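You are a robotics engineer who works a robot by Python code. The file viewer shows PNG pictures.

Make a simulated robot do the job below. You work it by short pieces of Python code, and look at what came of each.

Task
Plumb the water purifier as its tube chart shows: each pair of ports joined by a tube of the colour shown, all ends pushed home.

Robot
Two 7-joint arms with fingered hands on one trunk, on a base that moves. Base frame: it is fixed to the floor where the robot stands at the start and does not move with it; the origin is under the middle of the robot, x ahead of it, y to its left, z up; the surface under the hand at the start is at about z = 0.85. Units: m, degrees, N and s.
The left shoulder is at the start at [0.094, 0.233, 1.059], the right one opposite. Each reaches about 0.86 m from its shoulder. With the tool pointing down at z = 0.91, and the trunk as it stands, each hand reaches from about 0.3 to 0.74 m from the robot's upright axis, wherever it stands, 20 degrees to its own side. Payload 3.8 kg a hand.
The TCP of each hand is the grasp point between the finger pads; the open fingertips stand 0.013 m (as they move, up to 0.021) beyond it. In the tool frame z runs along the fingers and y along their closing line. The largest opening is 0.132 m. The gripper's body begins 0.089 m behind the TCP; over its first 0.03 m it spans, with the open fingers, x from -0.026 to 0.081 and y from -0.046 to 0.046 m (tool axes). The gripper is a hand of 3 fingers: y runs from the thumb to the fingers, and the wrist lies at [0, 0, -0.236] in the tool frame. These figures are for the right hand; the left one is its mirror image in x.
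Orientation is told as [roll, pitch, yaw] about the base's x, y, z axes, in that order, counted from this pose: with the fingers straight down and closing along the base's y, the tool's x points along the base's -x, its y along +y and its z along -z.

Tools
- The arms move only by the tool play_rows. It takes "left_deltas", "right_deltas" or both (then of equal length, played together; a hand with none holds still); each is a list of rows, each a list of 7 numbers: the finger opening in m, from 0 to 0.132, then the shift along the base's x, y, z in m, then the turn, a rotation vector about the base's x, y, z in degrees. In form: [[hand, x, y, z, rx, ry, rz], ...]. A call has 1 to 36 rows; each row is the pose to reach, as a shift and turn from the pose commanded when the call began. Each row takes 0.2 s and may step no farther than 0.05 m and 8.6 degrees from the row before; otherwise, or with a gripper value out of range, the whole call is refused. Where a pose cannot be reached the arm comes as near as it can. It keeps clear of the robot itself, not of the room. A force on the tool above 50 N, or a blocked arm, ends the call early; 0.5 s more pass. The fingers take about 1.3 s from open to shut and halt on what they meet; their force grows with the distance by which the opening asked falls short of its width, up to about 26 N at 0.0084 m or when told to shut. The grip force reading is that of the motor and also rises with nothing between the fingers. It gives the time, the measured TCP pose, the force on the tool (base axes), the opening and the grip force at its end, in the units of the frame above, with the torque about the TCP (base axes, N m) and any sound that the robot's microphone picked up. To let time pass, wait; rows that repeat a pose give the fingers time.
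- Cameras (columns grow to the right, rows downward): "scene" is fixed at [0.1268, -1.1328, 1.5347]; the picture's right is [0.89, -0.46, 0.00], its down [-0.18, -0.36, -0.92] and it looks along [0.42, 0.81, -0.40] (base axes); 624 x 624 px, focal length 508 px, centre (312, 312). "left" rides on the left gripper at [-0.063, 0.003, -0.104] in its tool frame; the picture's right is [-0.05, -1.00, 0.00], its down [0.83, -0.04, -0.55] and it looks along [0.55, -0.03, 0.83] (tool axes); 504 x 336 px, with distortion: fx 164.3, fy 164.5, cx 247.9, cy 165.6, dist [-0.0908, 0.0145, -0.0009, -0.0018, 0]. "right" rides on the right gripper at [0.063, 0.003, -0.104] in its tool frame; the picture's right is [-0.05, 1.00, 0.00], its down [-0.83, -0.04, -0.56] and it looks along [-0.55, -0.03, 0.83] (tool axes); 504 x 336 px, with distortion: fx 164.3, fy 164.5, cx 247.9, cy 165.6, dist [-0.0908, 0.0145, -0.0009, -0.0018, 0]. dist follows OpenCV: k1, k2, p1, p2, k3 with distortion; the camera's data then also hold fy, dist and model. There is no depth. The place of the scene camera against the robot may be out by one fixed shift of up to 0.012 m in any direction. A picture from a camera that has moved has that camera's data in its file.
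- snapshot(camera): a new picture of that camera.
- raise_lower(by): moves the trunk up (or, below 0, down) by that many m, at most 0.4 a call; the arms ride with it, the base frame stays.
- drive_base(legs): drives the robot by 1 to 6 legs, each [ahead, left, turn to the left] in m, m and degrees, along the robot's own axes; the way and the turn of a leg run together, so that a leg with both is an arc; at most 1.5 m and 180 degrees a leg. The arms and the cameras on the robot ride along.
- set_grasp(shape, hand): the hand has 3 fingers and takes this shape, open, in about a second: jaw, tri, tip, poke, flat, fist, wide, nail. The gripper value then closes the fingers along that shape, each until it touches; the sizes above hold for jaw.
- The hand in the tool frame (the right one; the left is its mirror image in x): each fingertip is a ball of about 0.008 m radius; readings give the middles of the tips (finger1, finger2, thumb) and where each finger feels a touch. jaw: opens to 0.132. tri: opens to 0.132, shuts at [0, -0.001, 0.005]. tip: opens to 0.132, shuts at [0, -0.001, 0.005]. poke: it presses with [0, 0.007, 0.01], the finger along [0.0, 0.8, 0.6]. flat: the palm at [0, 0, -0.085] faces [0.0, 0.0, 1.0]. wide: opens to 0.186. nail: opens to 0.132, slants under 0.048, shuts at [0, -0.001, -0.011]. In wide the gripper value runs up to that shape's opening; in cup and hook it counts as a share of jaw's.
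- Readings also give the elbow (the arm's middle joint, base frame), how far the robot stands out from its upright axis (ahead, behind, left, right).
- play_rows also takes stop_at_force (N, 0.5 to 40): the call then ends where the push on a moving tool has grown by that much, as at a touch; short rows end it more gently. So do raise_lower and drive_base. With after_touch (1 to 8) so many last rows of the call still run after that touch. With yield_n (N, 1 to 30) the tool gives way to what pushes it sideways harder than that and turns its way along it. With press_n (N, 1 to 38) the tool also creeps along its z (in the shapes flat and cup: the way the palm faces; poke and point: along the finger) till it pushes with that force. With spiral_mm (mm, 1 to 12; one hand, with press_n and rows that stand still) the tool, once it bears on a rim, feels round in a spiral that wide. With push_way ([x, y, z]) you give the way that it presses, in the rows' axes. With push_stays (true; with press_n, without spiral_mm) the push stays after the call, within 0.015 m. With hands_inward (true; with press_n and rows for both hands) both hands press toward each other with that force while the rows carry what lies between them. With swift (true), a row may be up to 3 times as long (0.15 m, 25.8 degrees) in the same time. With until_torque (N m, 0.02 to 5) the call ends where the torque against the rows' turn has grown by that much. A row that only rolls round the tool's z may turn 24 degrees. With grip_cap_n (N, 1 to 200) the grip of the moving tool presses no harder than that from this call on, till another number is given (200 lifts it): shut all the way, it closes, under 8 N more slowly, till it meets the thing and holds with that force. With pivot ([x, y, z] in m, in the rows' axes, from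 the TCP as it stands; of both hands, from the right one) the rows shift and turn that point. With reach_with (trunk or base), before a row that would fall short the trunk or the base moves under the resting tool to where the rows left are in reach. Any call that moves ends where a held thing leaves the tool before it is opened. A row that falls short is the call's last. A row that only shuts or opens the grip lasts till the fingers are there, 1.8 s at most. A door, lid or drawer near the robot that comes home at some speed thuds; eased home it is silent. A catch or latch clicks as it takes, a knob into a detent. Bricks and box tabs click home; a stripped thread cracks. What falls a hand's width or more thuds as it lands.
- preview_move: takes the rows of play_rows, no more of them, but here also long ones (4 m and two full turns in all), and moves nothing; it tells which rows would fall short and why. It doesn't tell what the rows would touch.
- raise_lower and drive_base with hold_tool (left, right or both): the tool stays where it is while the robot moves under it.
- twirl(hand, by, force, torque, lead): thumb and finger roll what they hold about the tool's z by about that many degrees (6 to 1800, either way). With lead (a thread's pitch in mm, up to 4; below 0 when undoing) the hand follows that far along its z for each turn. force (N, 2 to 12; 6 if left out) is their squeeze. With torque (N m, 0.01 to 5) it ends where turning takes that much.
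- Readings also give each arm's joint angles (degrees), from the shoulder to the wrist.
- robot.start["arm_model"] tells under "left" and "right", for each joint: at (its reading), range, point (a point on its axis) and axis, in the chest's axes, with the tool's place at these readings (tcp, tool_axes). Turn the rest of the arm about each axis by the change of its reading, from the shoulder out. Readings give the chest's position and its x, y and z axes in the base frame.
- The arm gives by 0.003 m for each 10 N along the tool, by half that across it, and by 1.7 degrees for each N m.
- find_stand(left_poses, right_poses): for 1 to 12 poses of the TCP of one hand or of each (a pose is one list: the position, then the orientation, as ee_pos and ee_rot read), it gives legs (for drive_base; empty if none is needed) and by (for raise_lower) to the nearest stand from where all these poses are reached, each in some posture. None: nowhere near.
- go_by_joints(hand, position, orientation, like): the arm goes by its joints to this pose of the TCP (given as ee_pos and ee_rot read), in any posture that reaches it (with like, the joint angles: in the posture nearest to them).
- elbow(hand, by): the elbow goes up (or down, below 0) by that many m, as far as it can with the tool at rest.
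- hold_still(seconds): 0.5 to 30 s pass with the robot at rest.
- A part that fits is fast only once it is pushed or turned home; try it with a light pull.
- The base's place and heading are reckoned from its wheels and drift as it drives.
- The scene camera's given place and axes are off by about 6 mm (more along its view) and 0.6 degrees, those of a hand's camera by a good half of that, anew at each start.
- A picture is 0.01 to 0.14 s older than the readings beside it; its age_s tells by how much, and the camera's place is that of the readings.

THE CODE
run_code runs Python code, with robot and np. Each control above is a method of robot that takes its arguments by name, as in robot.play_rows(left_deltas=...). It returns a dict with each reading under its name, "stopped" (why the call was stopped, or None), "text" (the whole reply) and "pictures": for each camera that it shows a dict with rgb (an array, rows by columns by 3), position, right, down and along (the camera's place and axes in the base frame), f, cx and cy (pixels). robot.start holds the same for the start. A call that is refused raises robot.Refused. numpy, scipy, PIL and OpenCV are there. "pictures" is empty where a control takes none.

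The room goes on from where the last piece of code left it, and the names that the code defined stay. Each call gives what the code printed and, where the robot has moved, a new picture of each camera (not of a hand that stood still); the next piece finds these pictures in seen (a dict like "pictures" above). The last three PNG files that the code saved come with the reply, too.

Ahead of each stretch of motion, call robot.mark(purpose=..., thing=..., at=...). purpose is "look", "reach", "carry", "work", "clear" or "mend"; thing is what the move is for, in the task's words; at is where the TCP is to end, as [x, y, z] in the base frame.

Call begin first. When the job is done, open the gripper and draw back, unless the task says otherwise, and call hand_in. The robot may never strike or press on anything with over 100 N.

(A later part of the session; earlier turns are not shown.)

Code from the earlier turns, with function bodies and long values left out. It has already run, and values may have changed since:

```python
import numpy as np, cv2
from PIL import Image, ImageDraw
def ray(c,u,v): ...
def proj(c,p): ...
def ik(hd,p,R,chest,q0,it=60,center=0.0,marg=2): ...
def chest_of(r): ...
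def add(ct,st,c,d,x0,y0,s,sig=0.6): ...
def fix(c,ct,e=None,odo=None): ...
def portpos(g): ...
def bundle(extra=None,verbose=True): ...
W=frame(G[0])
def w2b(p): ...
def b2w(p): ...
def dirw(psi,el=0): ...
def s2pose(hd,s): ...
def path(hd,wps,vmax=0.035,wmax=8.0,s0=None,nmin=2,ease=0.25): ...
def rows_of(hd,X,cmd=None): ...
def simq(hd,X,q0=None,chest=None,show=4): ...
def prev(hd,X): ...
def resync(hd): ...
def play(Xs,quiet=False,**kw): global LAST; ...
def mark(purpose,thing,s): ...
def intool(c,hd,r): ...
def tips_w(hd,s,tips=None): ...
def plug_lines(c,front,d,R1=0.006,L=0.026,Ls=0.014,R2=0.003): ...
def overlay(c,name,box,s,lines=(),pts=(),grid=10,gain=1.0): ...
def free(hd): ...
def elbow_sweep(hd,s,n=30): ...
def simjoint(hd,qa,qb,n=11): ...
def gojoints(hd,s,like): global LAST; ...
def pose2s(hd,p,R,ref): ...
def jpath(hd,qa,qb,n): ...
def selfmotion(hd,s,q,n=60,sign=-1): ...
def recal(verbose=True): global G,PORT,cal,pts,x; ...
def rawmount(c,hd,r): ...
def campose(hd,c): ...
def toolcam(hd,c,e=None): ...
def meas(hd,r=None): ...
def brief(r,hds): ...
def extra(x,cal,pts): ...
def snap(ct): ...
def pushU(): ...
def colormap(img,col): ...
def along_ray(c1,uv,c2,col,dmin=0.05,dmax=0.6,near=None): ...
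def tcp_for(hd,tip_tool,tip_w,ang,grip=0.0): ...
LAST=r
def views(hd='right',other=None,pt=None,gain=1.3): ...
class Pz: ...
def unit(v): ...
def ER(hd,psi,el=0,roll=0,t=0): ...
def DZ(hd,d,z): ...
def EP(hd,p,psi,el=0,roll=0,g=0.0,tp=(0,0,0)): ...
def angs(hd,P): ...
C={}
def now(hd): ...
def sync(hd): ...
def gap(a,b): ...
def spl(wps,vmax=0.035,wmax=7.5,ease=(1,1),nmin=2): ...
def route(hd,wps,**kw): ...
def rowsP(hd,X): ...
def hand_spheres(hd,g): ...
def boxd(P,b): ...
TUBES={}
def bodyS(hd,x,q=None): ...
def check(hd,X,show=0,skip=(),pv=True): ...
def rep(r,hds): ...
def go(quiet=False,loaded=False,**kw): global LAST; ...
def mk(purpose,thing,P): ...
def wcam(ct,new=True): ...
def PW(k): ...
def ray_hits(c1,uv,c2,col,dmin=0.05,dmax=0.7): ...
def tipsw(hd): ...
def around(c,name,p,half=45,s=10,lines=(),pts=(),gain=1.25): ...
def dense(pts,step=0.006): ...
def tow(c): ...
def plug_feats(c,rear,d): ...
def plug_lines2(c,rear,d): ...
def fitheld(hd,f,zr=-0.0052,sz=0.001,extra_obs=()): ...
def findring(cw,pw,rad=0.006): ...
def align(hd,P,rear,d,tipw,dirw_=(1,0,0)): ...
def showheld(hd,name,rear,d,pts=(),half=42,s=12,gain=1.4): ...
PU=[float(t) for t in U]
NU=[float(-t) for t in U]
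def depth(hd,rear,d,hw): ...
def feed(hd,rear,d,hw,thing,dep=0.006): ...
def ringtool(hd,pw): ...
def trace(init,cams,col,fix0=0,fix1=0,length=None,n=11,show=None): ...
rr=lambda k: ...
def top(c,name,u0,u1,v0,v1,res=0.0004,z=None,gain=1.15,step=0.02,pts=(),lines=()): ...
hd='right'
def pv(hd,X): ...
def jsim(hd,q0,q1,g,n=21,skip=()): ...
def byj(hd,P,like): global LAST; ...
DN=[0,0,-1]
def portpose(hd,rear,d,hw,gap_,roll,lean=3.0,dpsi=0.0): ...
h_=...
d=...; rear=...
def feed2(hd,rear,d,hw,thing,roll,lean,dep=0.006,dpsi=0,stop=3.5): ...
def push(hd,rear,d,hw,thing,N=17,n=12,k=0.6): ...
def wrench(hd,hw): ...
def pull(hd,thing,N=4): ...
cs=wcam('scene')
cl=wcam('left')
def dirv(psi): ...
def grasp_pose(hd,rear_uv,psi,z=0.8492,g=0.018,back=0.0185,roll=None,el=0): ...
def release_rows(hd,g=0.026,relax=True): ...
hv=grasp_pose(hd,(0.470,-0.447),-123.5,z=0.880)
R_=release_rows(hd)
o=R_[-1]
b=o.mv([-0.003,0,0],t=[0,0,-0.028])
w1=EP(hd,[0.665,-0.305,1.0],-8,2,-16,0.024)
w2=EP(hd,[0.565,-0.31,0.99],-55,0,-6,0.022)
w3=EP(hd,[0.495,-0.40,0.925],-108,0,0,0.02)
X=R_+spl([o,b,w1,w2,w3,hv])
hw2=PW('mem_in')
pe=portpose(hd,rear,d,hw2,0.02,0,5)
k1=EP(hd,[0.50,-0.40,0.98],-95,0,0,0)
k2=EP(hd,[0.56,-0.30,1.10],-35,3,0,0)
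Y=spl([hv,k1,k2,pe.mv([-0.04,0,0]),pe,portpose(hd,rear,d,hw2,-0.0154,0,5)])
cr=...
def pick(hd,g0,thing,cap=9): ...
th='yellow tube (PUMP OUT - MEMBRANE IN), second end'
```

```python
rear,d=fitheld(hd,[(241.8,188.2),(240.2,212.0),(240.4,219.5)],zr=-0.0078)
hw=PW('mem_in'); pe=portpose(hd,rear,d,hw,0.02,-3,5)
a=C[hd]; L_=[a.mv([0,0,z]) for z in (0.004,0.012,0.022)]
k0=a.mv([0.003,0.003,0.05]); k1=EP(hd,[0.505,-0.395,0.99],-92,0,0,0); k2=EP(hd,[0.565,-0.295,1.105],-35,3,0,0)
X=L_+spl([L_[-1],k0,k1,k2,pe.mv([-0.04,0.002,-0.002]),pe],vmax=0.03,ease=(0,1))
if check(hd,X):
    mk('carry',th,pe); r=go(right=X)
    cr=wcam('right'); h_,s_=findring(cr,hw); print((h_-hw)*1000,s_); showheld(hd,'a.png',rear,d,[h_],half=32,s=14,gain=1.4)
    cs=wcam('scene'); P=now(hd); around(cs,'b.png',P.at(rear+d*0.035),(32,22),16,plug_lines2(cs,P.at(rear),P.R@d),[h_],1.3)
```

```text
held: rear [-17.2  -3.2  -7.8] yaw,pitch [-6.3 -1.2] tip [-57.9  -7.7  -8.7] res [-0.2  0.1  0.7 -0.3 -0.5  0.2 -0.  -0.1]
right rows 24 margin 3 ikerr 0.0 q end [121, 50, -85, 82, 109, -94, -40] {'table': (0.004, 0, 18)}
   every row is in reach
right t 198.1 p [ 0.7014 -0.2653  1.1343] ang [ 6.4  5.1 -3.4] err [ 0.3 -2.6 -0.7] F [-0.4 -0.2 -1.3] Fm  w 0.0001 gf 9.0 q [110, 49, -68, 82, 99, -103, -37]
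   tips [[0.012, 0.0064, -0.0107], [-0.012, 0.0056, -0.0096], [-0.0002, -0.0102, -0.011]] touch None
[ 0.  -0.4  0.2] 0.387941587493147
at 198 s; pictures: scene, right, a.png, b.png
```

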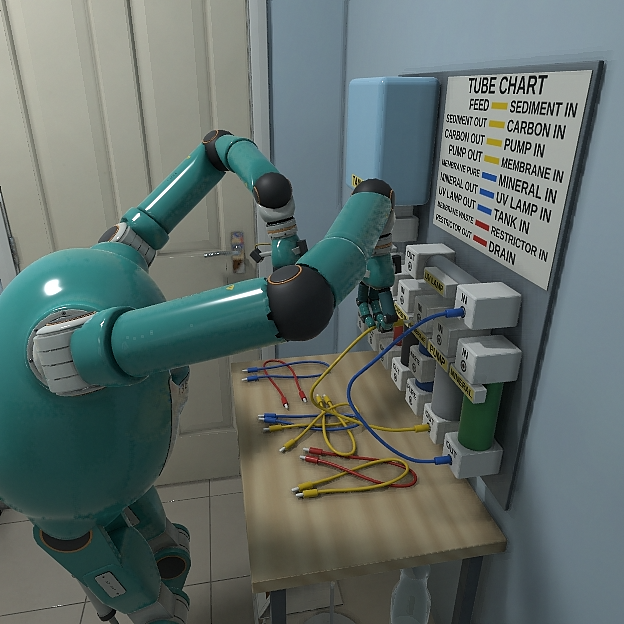

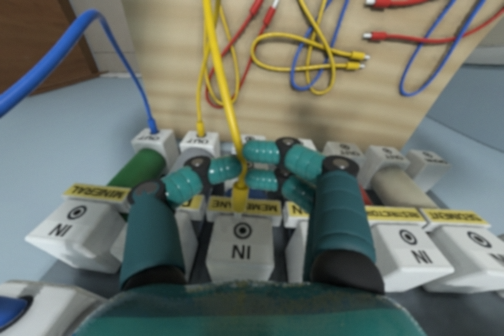

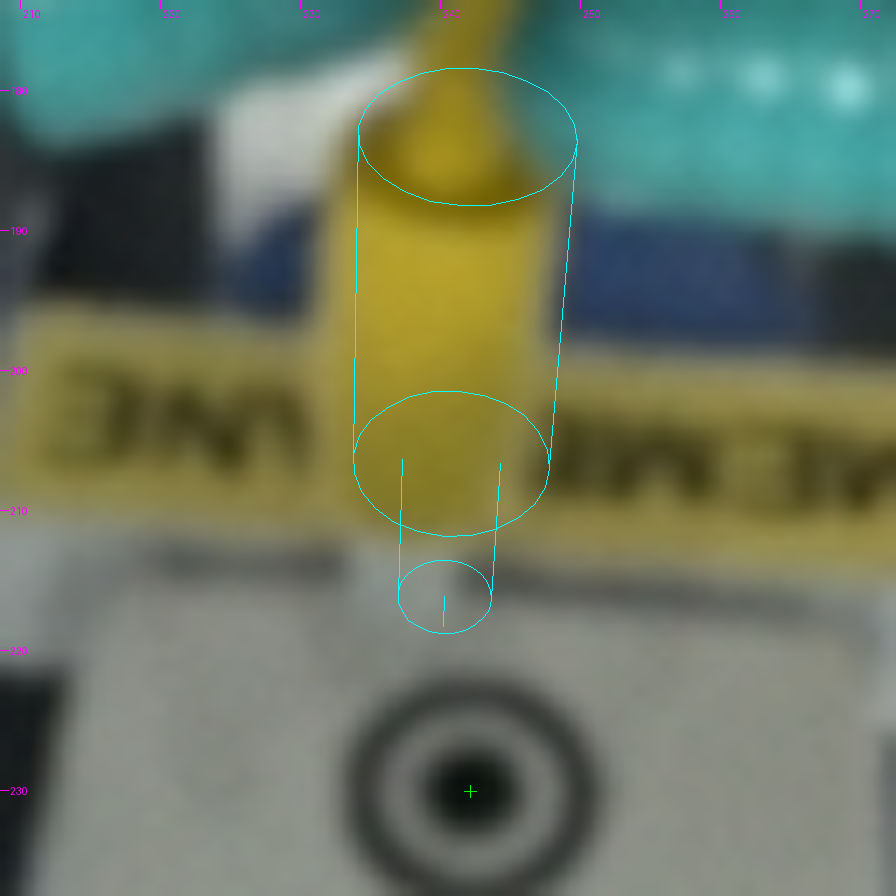

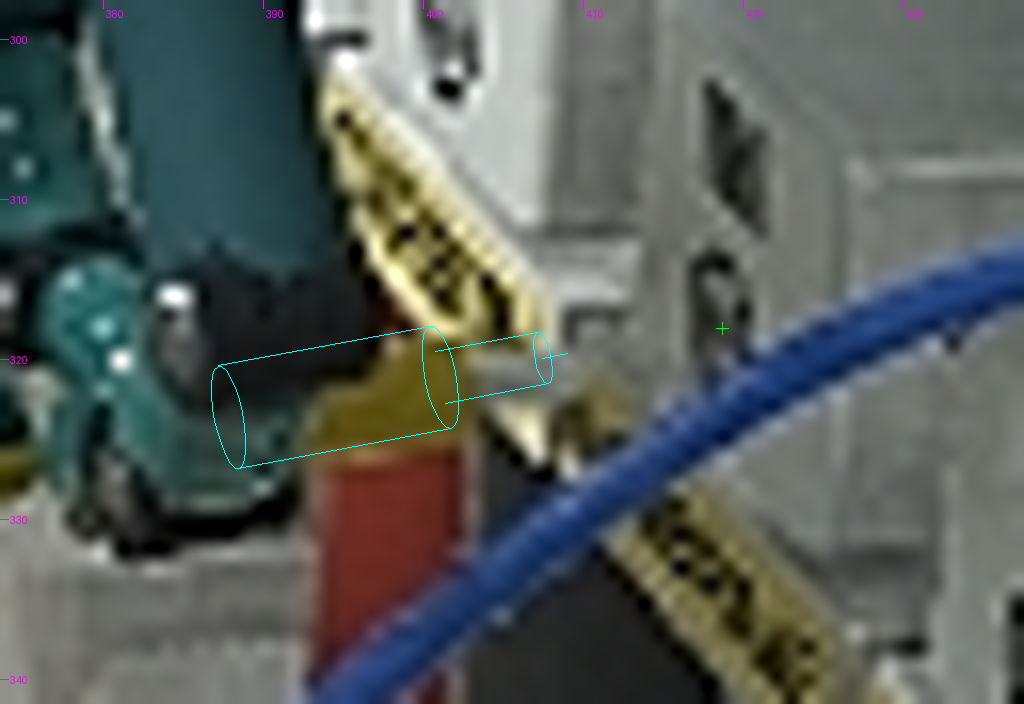

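```python
def snapped(r): return 'snap' in r['text'] or 'click' in r['text']
def push(hd,rear,d,hw,thing,N=21,n=12,k=0.7,thumb=0.0008):
    P=now(hd); a=C[hd]; a.g=0; e=hw-P.at(rear); e[0]=0; e=e*k; ty=-P.R[:,1].copy(); ty[0]=0; e=e+ty*thumb
    n_=np.linalg.norm(e); e=e*min(1,0.0035/n_)
    mk('work',thing,P.mv([0.0154-depth(hd,rear,d,hw)[0]/1000,0,0])); print('side shift',(e*1000).round(1))
    r=go(**{hd:[a.mv(e*min(1,(i+1)/6)) for i in range(n)]},press_n=N,push_way=PU); C[hd].g=0; print('depth',depth(hd,rear,d,hw).round(1)); wrench(hd,hw); return r
def wiggle(hd,rear,d,hw,N=23):
    P=now(hd); a=C[hd]; ty=-P.R[:,1].copy(); up=-P.R[:,2].copy(); ty[0]=0; up[0]=0
    sh=[(0.7,0.4),(1.4,0.8),(2,1.0),(2,0.2),(1.5,-0.7),(0.6,-0.6),(0.3,0.3),(0.8,0.4),(0.8,0.4)]
    r=go(**{hd:[a.mv((ty*y+up*z)/1000) for y,z in sh]},press_n=N,push_way=PU); C[hd].g=0; print('depth',depth(hd,rear,d,hw).round(1)); wrench(hd,hw); return r
def pull(hd,thing,N=4):
    a=C[hd]; a.g=0; F=b2w(LAST[hd+'_contact_force'])[0]; b=a.mv([min(0,F)*0.00022,0,0]); mk('work',thing,a.mv([-0.002,0,0]))
    u0=now(hd).p[0]; r=go(**{hd:[b]*5},press_n=N,push_way=NU); C[hd].g=0; print('pull moved mm',round((C[hd].p[0]-u0)*1000,1)); return r
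def seat(hd,rear,d,hw,thing,roll,lean,dpsi=0):
    dp=feed2(hd,rear,d,hw,thing,roll,lean,dpsi=dpsi); ok=False
    if dp[0]>3.2:
        r=push(hd,rear,d,hw,thing); ok=snapped(r)
        if ok: pull(hd,thing)
    c=wcam(hd); showheld(hd,'a.png',rear,d,[hw],half=32,s=14,gain=1.5); cs=wcam('scene'); around(cs,'b.png',hw,(32,22),16,(),[hw],1.3); print('SNAP',ok); return ok
rear,d=fitheld(hd,[(239.7,189.3),(238.0,212.5),(237.3,219.8)],zr=-0.0072,extra_obs=[(cs,0.0409,np.array([410.0,321.1]),0.6)])
print(depth(hd,rear,d,h_)); th='yellow tube at MEMBRANE IN'
ok=seat(hd,rear,d,h_,th,-3,4.5)
```

```text
held: rear [-18.7  -4.8  -7.3] yaw,pitch [-7.9 -0.5] tip [-59.2 -10.4  -7.7] res [ 0.   0.2 -0.2 -0.4  0.1 -0.2 -0.1 -0.   0.6 -1. ]
[-18.0821  -5.0108  -1.266 ]
right t 200.0 p [ 0.7244 -0.2604  1.1353] ang [ 8.   4.  -3.6] err [-0.8  1.8 -1.3] F [-1.2 -0.2 -0.9] Fm  w 0.0001 gf 8.7 q [111, 45, -69, 73, 98, -104, -44]
   tips [[0.012, 0.0064, -0.0107], [-0.012, 0.0056, -0.0096], [-0.0002, -0.0102, -0.011]] touch None
depth [ 5.2  1.7 -1.4]
side shift [ 0.  -1.7  3.1]
right t 202.7 p [ 0.7379 -0.2618  1.1393] ang [ 8.4  4.  -3.6] err [12.7  2.  -0.4] F [-19.3   0.3  -0.9] Fm [-13.4   0.2  -0.9] w 0.0001 gf 8.6 q [112, 42, -69, 67, 97, -104, -48]
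   tips [[0.012, 0.0064, -0.0107], [-0.012, 0.0067, -0.0098], [0.0001, -0.0097, -0.0107]] touch [None, [-0.0155, 0.0031, -0.0104], None]
  >> heard: snap
depth [18.8  0.6  2.6]
F [-13.4   0.2  -0.9] M at hole [ 0.018 -0.08   0.054]
right t 204.1 p [ 0.734  -0.2624  1.139 ] ang [ 8.1  4.4 -3.6] err [ 0.3 -0.6 -0.3] F [ 5.5 -0.2  0.6] Fm [4.1 0.4 0.3] w 0.0001 gf 9.0 q [111, 44, -69, 71, 97, -104, -46]
   tips [[0.012, 0.0064, -0.0107], [-0.0116, 0.0068, -0.0107], [0.0001, -0.0097, -0.0107]] touch None
pull moved mm -3.9
SNAP True
at 204 s; pictures: scene, right, a.png, b.png
```

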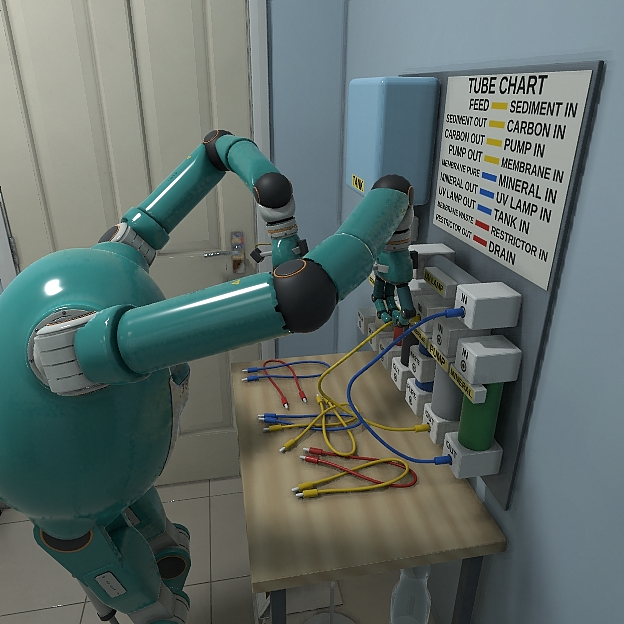

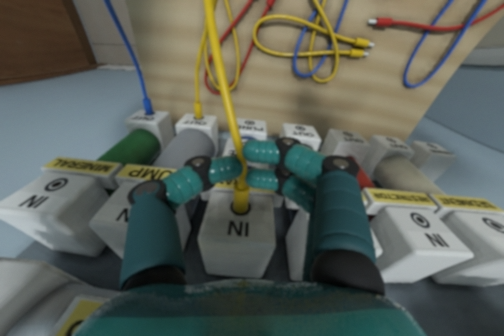

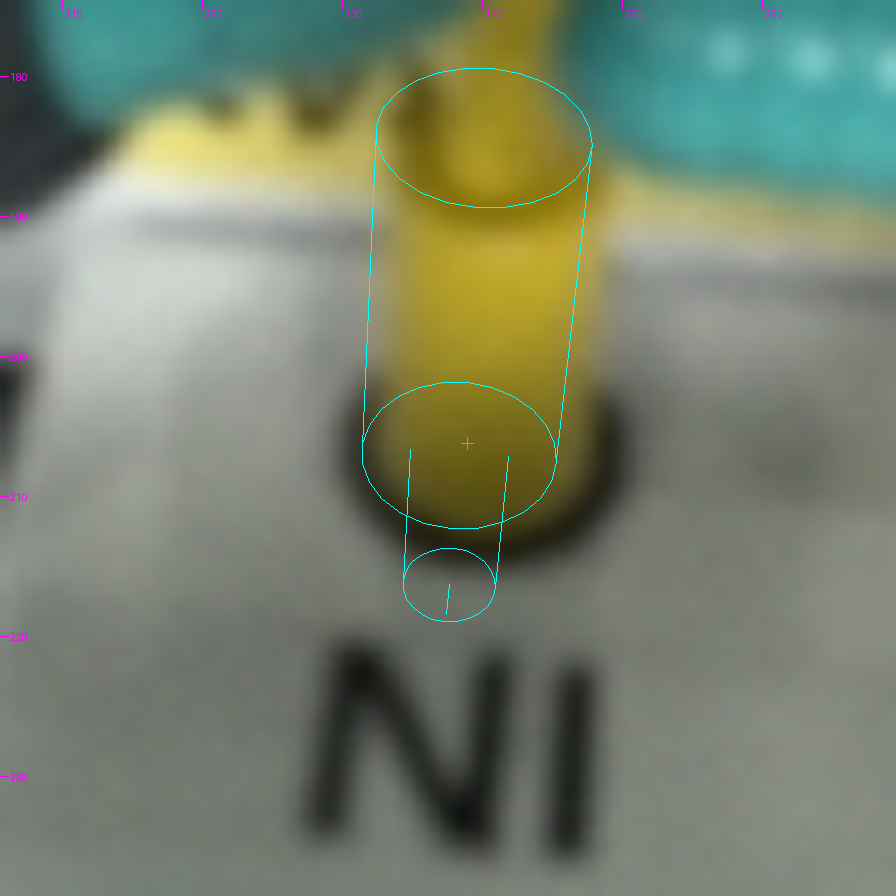

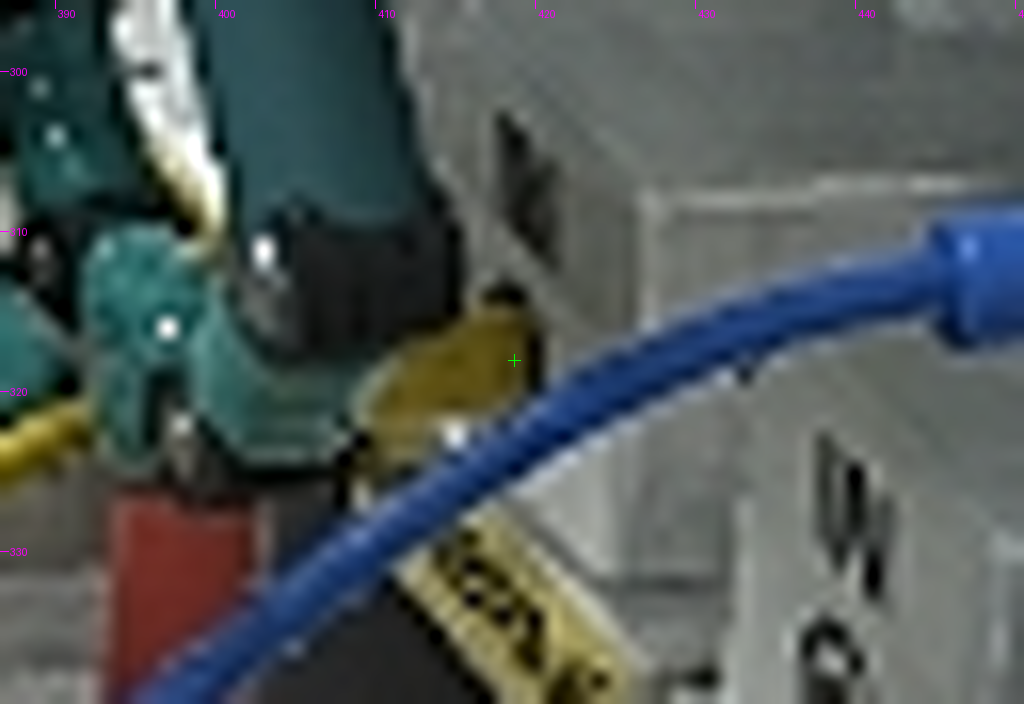

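```python
cs=wcam('scene'); cr=wcam('right'); cl=wcam('left')
overlay(cs,'a.png',(235,345,345,415),11,gain=1.2)
overlay(cs,'b.png',(280,430,430,510),8,gain=1.2)
Image.fromarray(cl['rgb']).resize((1260,840),Image.BICUBIC).save('c.png')
```

```text
at 204 s; pictures: a.png, b.png, c.png
```

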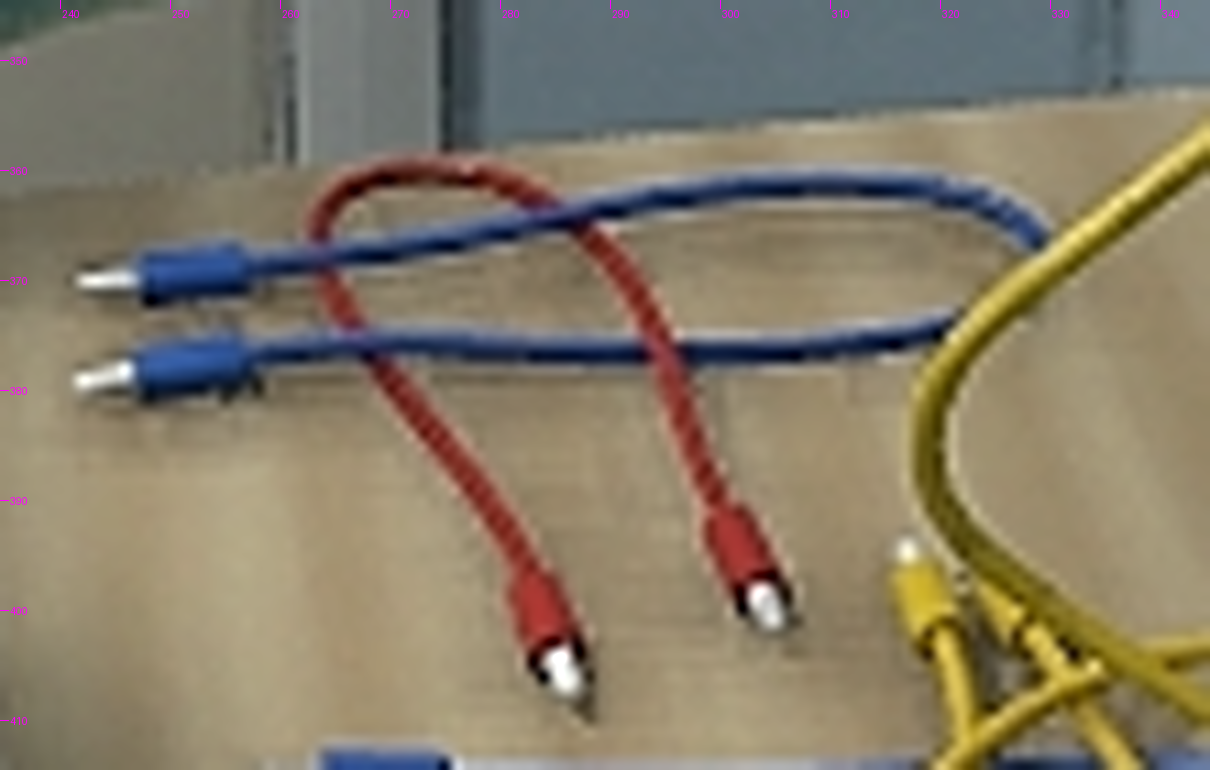

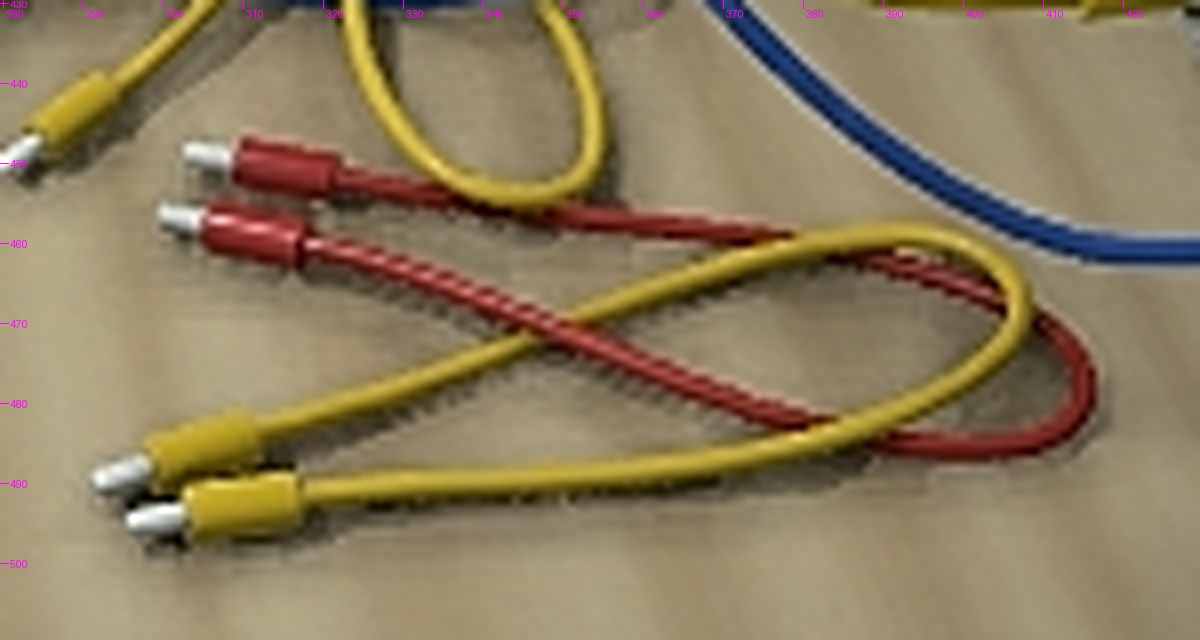

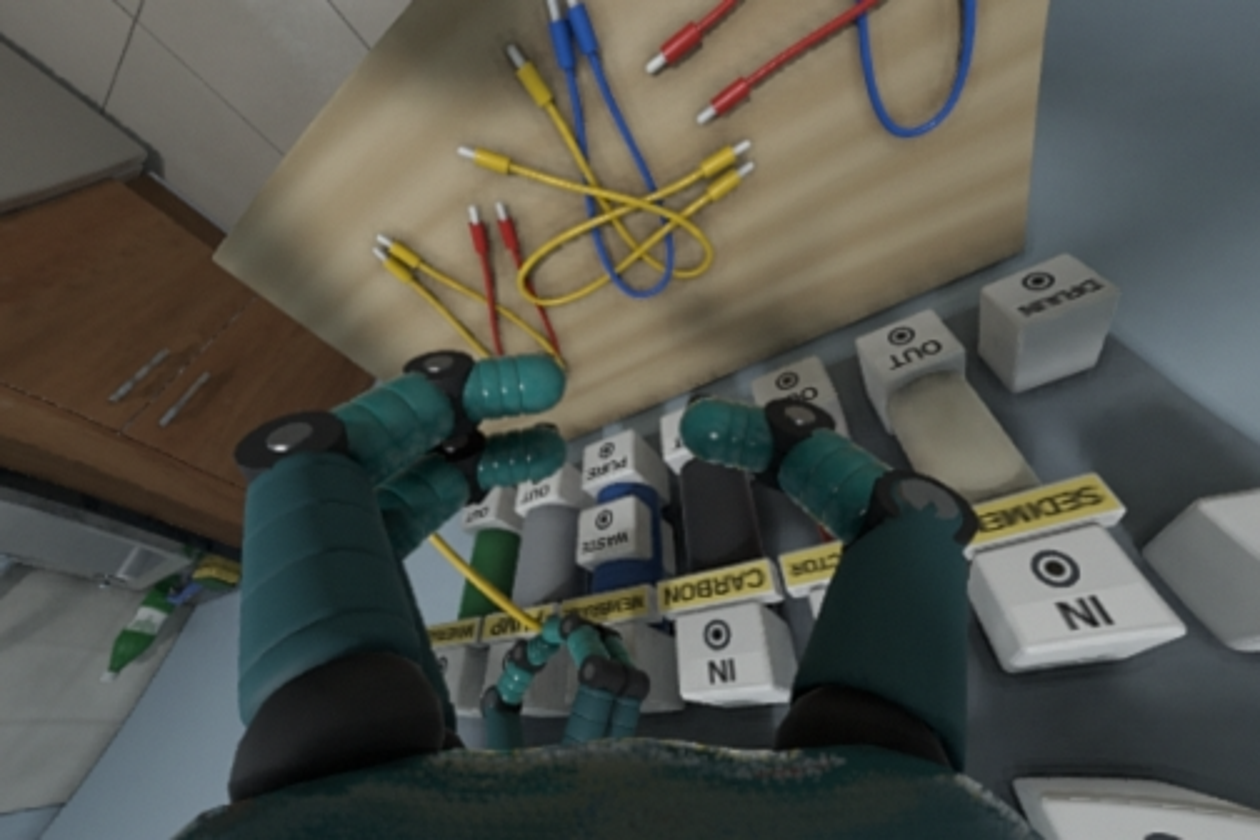

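```python
o,d_=ray(cs,345,120); print('corner',o+d_*(0.856-o[0])/d_[0])
f=top(cs,'a.png',0.43,0.72,-0.12,0.18,0.0003)
```

```text
corner [0.856  0.6272 1.4446]
at 204 s; pictures: a.png
```

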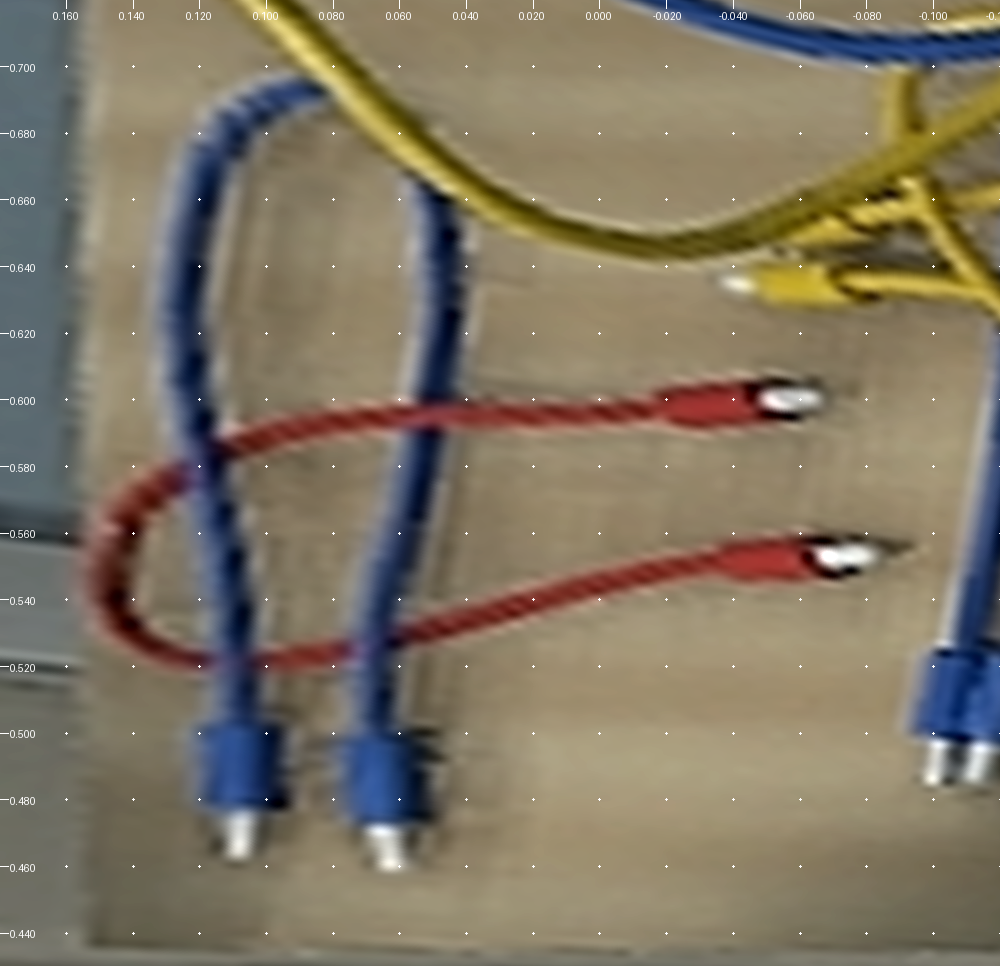

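```python
init=[[0.753,-0.354,0.968],[0.69,-0.345,0.955],[0.62,-0.325,0.965],[0.58,-0.30,1.0],[0.61,-0.285,1.06],[0.68,-0.27,1.12],[0.753,-0.263,1.149]]
T=trace(np.array(init),[cs,cr,cl],'Y',1,1,0.41); print(T[::6].round(3).tolist()); TUBES['Y1']=dense(T[::3])
overlay(cs,'a.png',(290,290,470,470),6,[proj(cs,T),proj(cs,TUBES['B1'])])
overlay(cr,'b.png',(0,0,504,336),2,[proj(cr,T[T[:,0]>0.6])])
hd='right'
def pv2(**Xs):
    n=max(len(X) for X in Xs.values()); Xs={h:X+[X[-1]]*(n-len(X)) for h,X in Xs.items()}; idx=np.unique(np.round(np.linspace(0,n-1,min(n,36))).astype(int))
    return robot.preview_move(**{h+'_deltas':rowsP(h,[X[i] for i in idx]) for h,X in Xs.items()})['text']
hv=grasp_pose(hd,(0.499,0.058),178,z=0.885)
R_=release_rows(hd); o=R_[-1]; b=o.mv([-0.004,0,0],t=[0,0,-0.028])
w1=EP(hd,[0.66,-0.21,1.16],35,0,-3,0.024); w2=EP(hd,[0.56,-0.08,1.08],105,0,0,0.022); w3=EP(hd,[0.52,0.035,0.94],165,0,0,0.02)
X=R_+spl([o,b,w1,w2,w3,hv])
lp=EP('left',[0.60,0.26,1.13],-75,10,0,0.03); XL=route('left',[lp],vmax=0.045)
print(len(X),len(XL)); C0=C['left']; check('left',XL,pv=False); check(hd,X,show=4,pv=False); print(pv2(right=X,left=XL))
```

```text
[[0.753, -0.354, 0.968], [0.705, -0.347, 0.971], [0.663, -0.332, 0.975], [0.623, -0.309, 0.964], [0.602, -0.271, 0.967], [0.595, -0.257, 1.012], [0.609, -0.27, 1.059], [0.638, -0.29, 1.097], [0.677, -0.285, 1.125], [0.713, -0.271, 1.142]]
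27 11
left rows 11 margin 20 ikerr 0.0 q end [108, 100, -82, 97, -62, 95, 38] {}
   0 [114, 45, -74, 70, 101, -102, -47] 0.0
   4 [122, 46, -82, 76, 111, -99, -56] 0.0
   8 [124, 43, -81, 87, 116, -95, -71] 0.0
   12 [122, 37, -79, 93, 115, -91, -90] 0.0
   16 [119, 28, -77, 93, 110, -88, -111] 0.0
   20 [114, 16, -78, 88, 103, -85, -136] 0.0
   24 [108, 2, -82, 76, 95, -82, -166] 0.0001
   26 [109, -1, -88, 73, 96, -77, -170] 0.0148
right rows 27 margin 2 ikerr 0.0148 q end [109, -1, -88, 73, 96, -77, -170] {'unit': (0.025, 0, 9), 'uv': (0.007, 1, 39), 'other': (-0.066, 17, 41), 'Y1': (0.004, 0, 18)}
every row is in reach
left fingertips at the last pose, as now bent (base frame): [[0.626, 0.101, 1.138], [0.625, 0.078, 1.142], [0.673, 0.089, 1.142]]
right fingertips at the last pose, as now bent (base frame): [[0.519, -0.093, 0.895], [0.497, -0.085, 0.895], [0.513, -0.074, 0.896]]
at 204 s; pictures: scene, a.png, b.png
```

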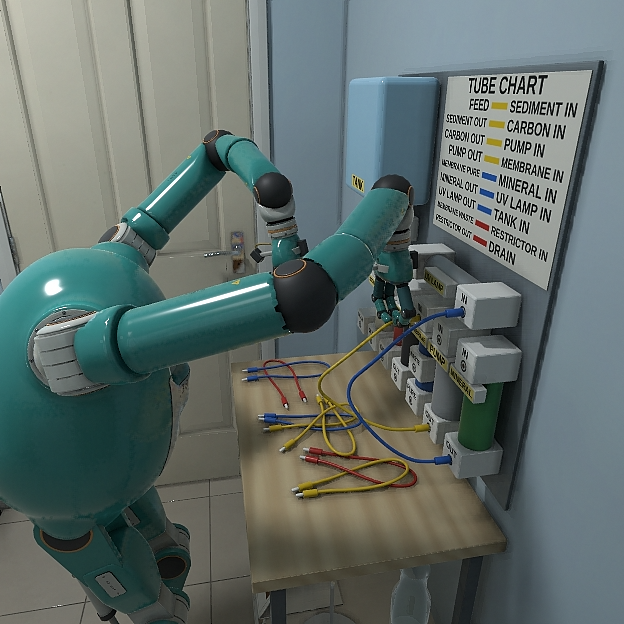

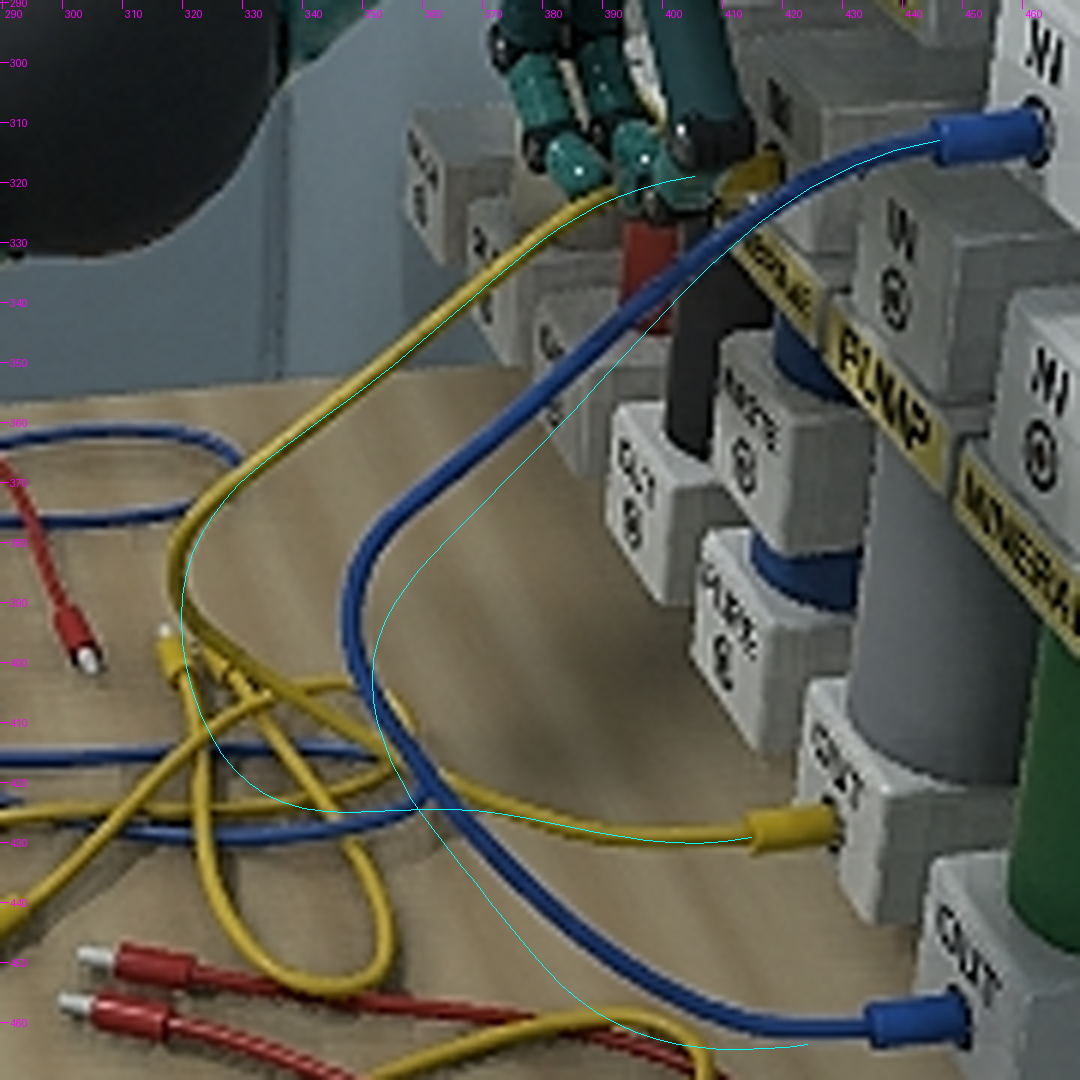

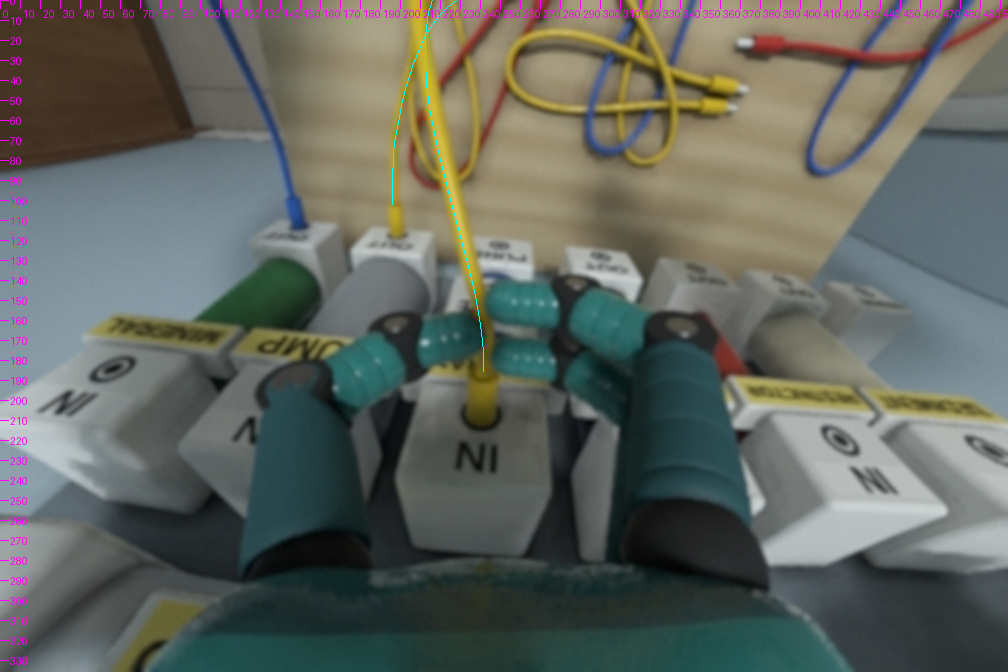

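```python
def from_scene(pxs,vs):
    out=[]
    for (x,y),v in zip(pxs,vs):
        o,d_=ray(cs,x,y); out.append(o+d_*(v-o[1])/d_[1])
    return np.array(out)
Y=from_scene([(414,428),(385,427),(352,411),(325,396),(319,382),(330,367),(360,343),(390,322),(408,318)],[-0.354,-0.347,-0.33,-0.312,-0.303,-0.297,-0.282,-0.267,-0.263])
print(Y.round(3).tolist(),np.linalg.norm(np.diff(dense(Y),axis=0),axis=1).sum()); TUBES['Y1']=dense(Y)
B=from_scene([(446,312),(420,321),(385,350),(356,376),(348,393),(358,418),(385,445),(412,460),(434,461)],[-0.418,-0.413,-0.398,-0.385,-0.385,-0.398,-0.42,-0.437,-0.442])
print(B.round(3).tolist(),np.linalg.norm(np.diff(dense(B),axis=0),axis=1).sum()); TUBES['B1']=dense(B)
overlay(cr,'b.png',(0,0,504,336),2,[proj(cr,TUBES['Y1'][TUBES['Y1'][:,0]>0.6]),proj(cr,TUBES['B1'][TUBES['B1'][:,0]>0.62])])
def check2(XR,XL):
    n=max(len(XR),len(XL)); XR=XR+[XR[-1]]*(n-len(XR)); XL=XL+[XL[-1]]*(n-len(XL)); ch=chest_of(LAST)
    q={h:np.array(LAST[h+'_joint angles'],float) for h in ('left','right')}; out=[]
    for xr,xl in zip(XR,XL):
        S={}
        for h,x in (('right',xr),('left',xl)):
            q[h],e=ik(h,w2b(x.p),W@x.R,ch,q[h],it=20,center=0.05); S[h]=bodyS(h,x,q[h])
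        out.append((np.linalg.norm(S['right'][0][:,None]-S['left'][0][None],axis=2)-S['right'][1][:,None]-S['left'][1][None]).min())
    print('arm gap min',round(min(out),3),'at',int(np.argmin(out)))
hv=grasp_pose(hd,(0.499,0.058),175,z=0.880,roll=-4,g=0.016).mv([-0.012,0,0])
w3=EP(hd,[0.512,0.035,0.94],160,0,-2,0.018)
X=R_+spl([o,b,w1,w2,w3,hv]) if False else None
R_=release_rows(hd); o=R_[-1]; b=o.mv([-0.004,0,0],t=[0,0,-0.028]); X=R_+spl([o,b,w1,w2,w3,hv])
check(hd,X,pv=False); check2(X,XL)
g0=grasp_pose(hd,(0.499,0.058),176); up=EP(hd,[0.52,-0.02,1.22],120,0,0,0)
print(pv2(right=X+spl([hv,g0])+spl([g0,up]),left=XL))
```

```text
[[0.751, -0.354, 0.971], [0.697, -0.347, 0.975], [0.639, -0.33, 1.006], [0.592, -0.312, 1.032], [0.583, -0.303, 1.056], [0.604, -0.297, 1.082], [0.662, -0.282, 1.117], [0.722, -0.267, 1.147], [0.758, -0.263, 1.151]] 0.41760030350553634
[[0.752, -0.418, 1.23], [0.714, -0.413, 1.216], [0.667, -0.398, 1.163], [0.626, -0.385, 1.113], [0.614, -0.385, 1.082], [0.629, -0.398, 1.04], [0.671, -0.42, 0.996], [0.714, -0.437, 0.972], [0.752, -0.442, 0.968]] 0.4170874169234675
right rows 27 margin 6 ikerr 0.0001 q end [104, 2, -85, 80, 90, -74, -166] {'unit': (0.025, 0, 9), 'uv': (0.007, 1, 39), 'other': (-0.07, 17, 41), 'Y1': (0.004, 0, 18)}
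arm gap min 0.147 at 0
every row is in reach
left fingertips at the last pose, as now bent (base frame): [[0.626, 0.101, 1.138], [0.625, 0.078, 1.142], [0.673, 0.089, 1.142]]
right fingertips at the last pose, as now bent (base frame): [[0.488, -0.172, 1.23], [0.483, -0.149, 1.23], [0.501, -0.156, 1.231]]
at 204 s; pictures: scene, b.png
```

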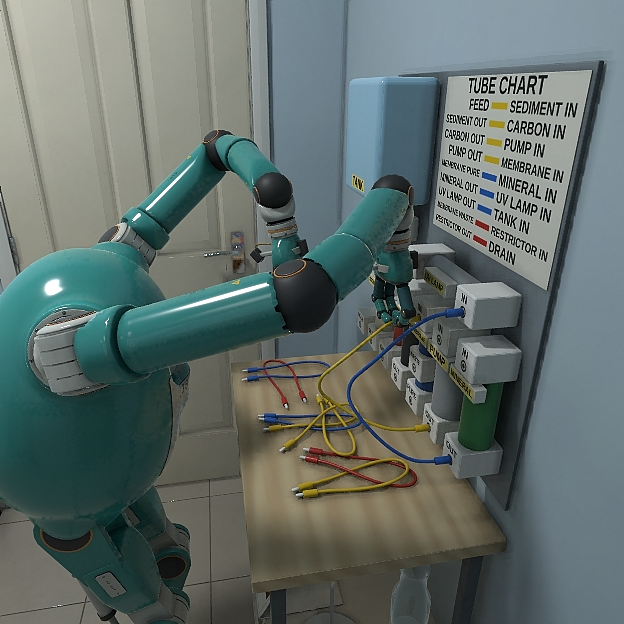

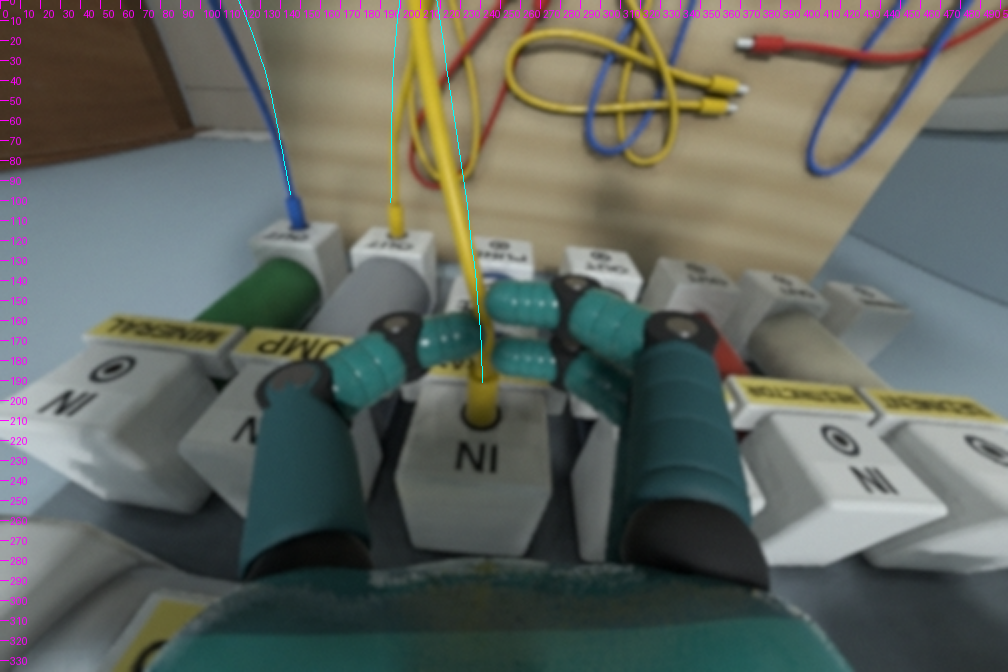

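```python
th='blue tube (MINERAL IN - MEMBRANE PURE), first end'
mk('reach',th,hv); r=go(right=X,left=XL)
cr=wcam('right'); f=top(cr,'a.png',0.44,0.60,-0.02,0.15,0.00016,step=0.01,pts=tipsw('right')+[now(hd).p])
cl=wcam('left'); Image.fromarray(cl['rgb']).resize((1260,840),Image.BICUBIC).save('b.png')
```

```text
left t 210.2 p [0.5972 0.2581 1.1292] ang [-75.3  10.1   0.3] err [-2.8 -1.9 -0.8] F [-0.5  0.4  0.7] Fm  w 0.0291 gf 0.1 q [120, 100, -96, 97, -61, 92, 36]
right t 210.2 p [0.5013 0.0565 0.8792] ang [175.2  -0.   -3.9] err [-4.2  0.1 -0.8] F [1.  1.3 0.2] Fm  w 0.0152 gf 0.0 q [99, 1, -80, 80, 84, -79, -166]
at 210 s; pictures: scene, right, left, a.png, b.png
```

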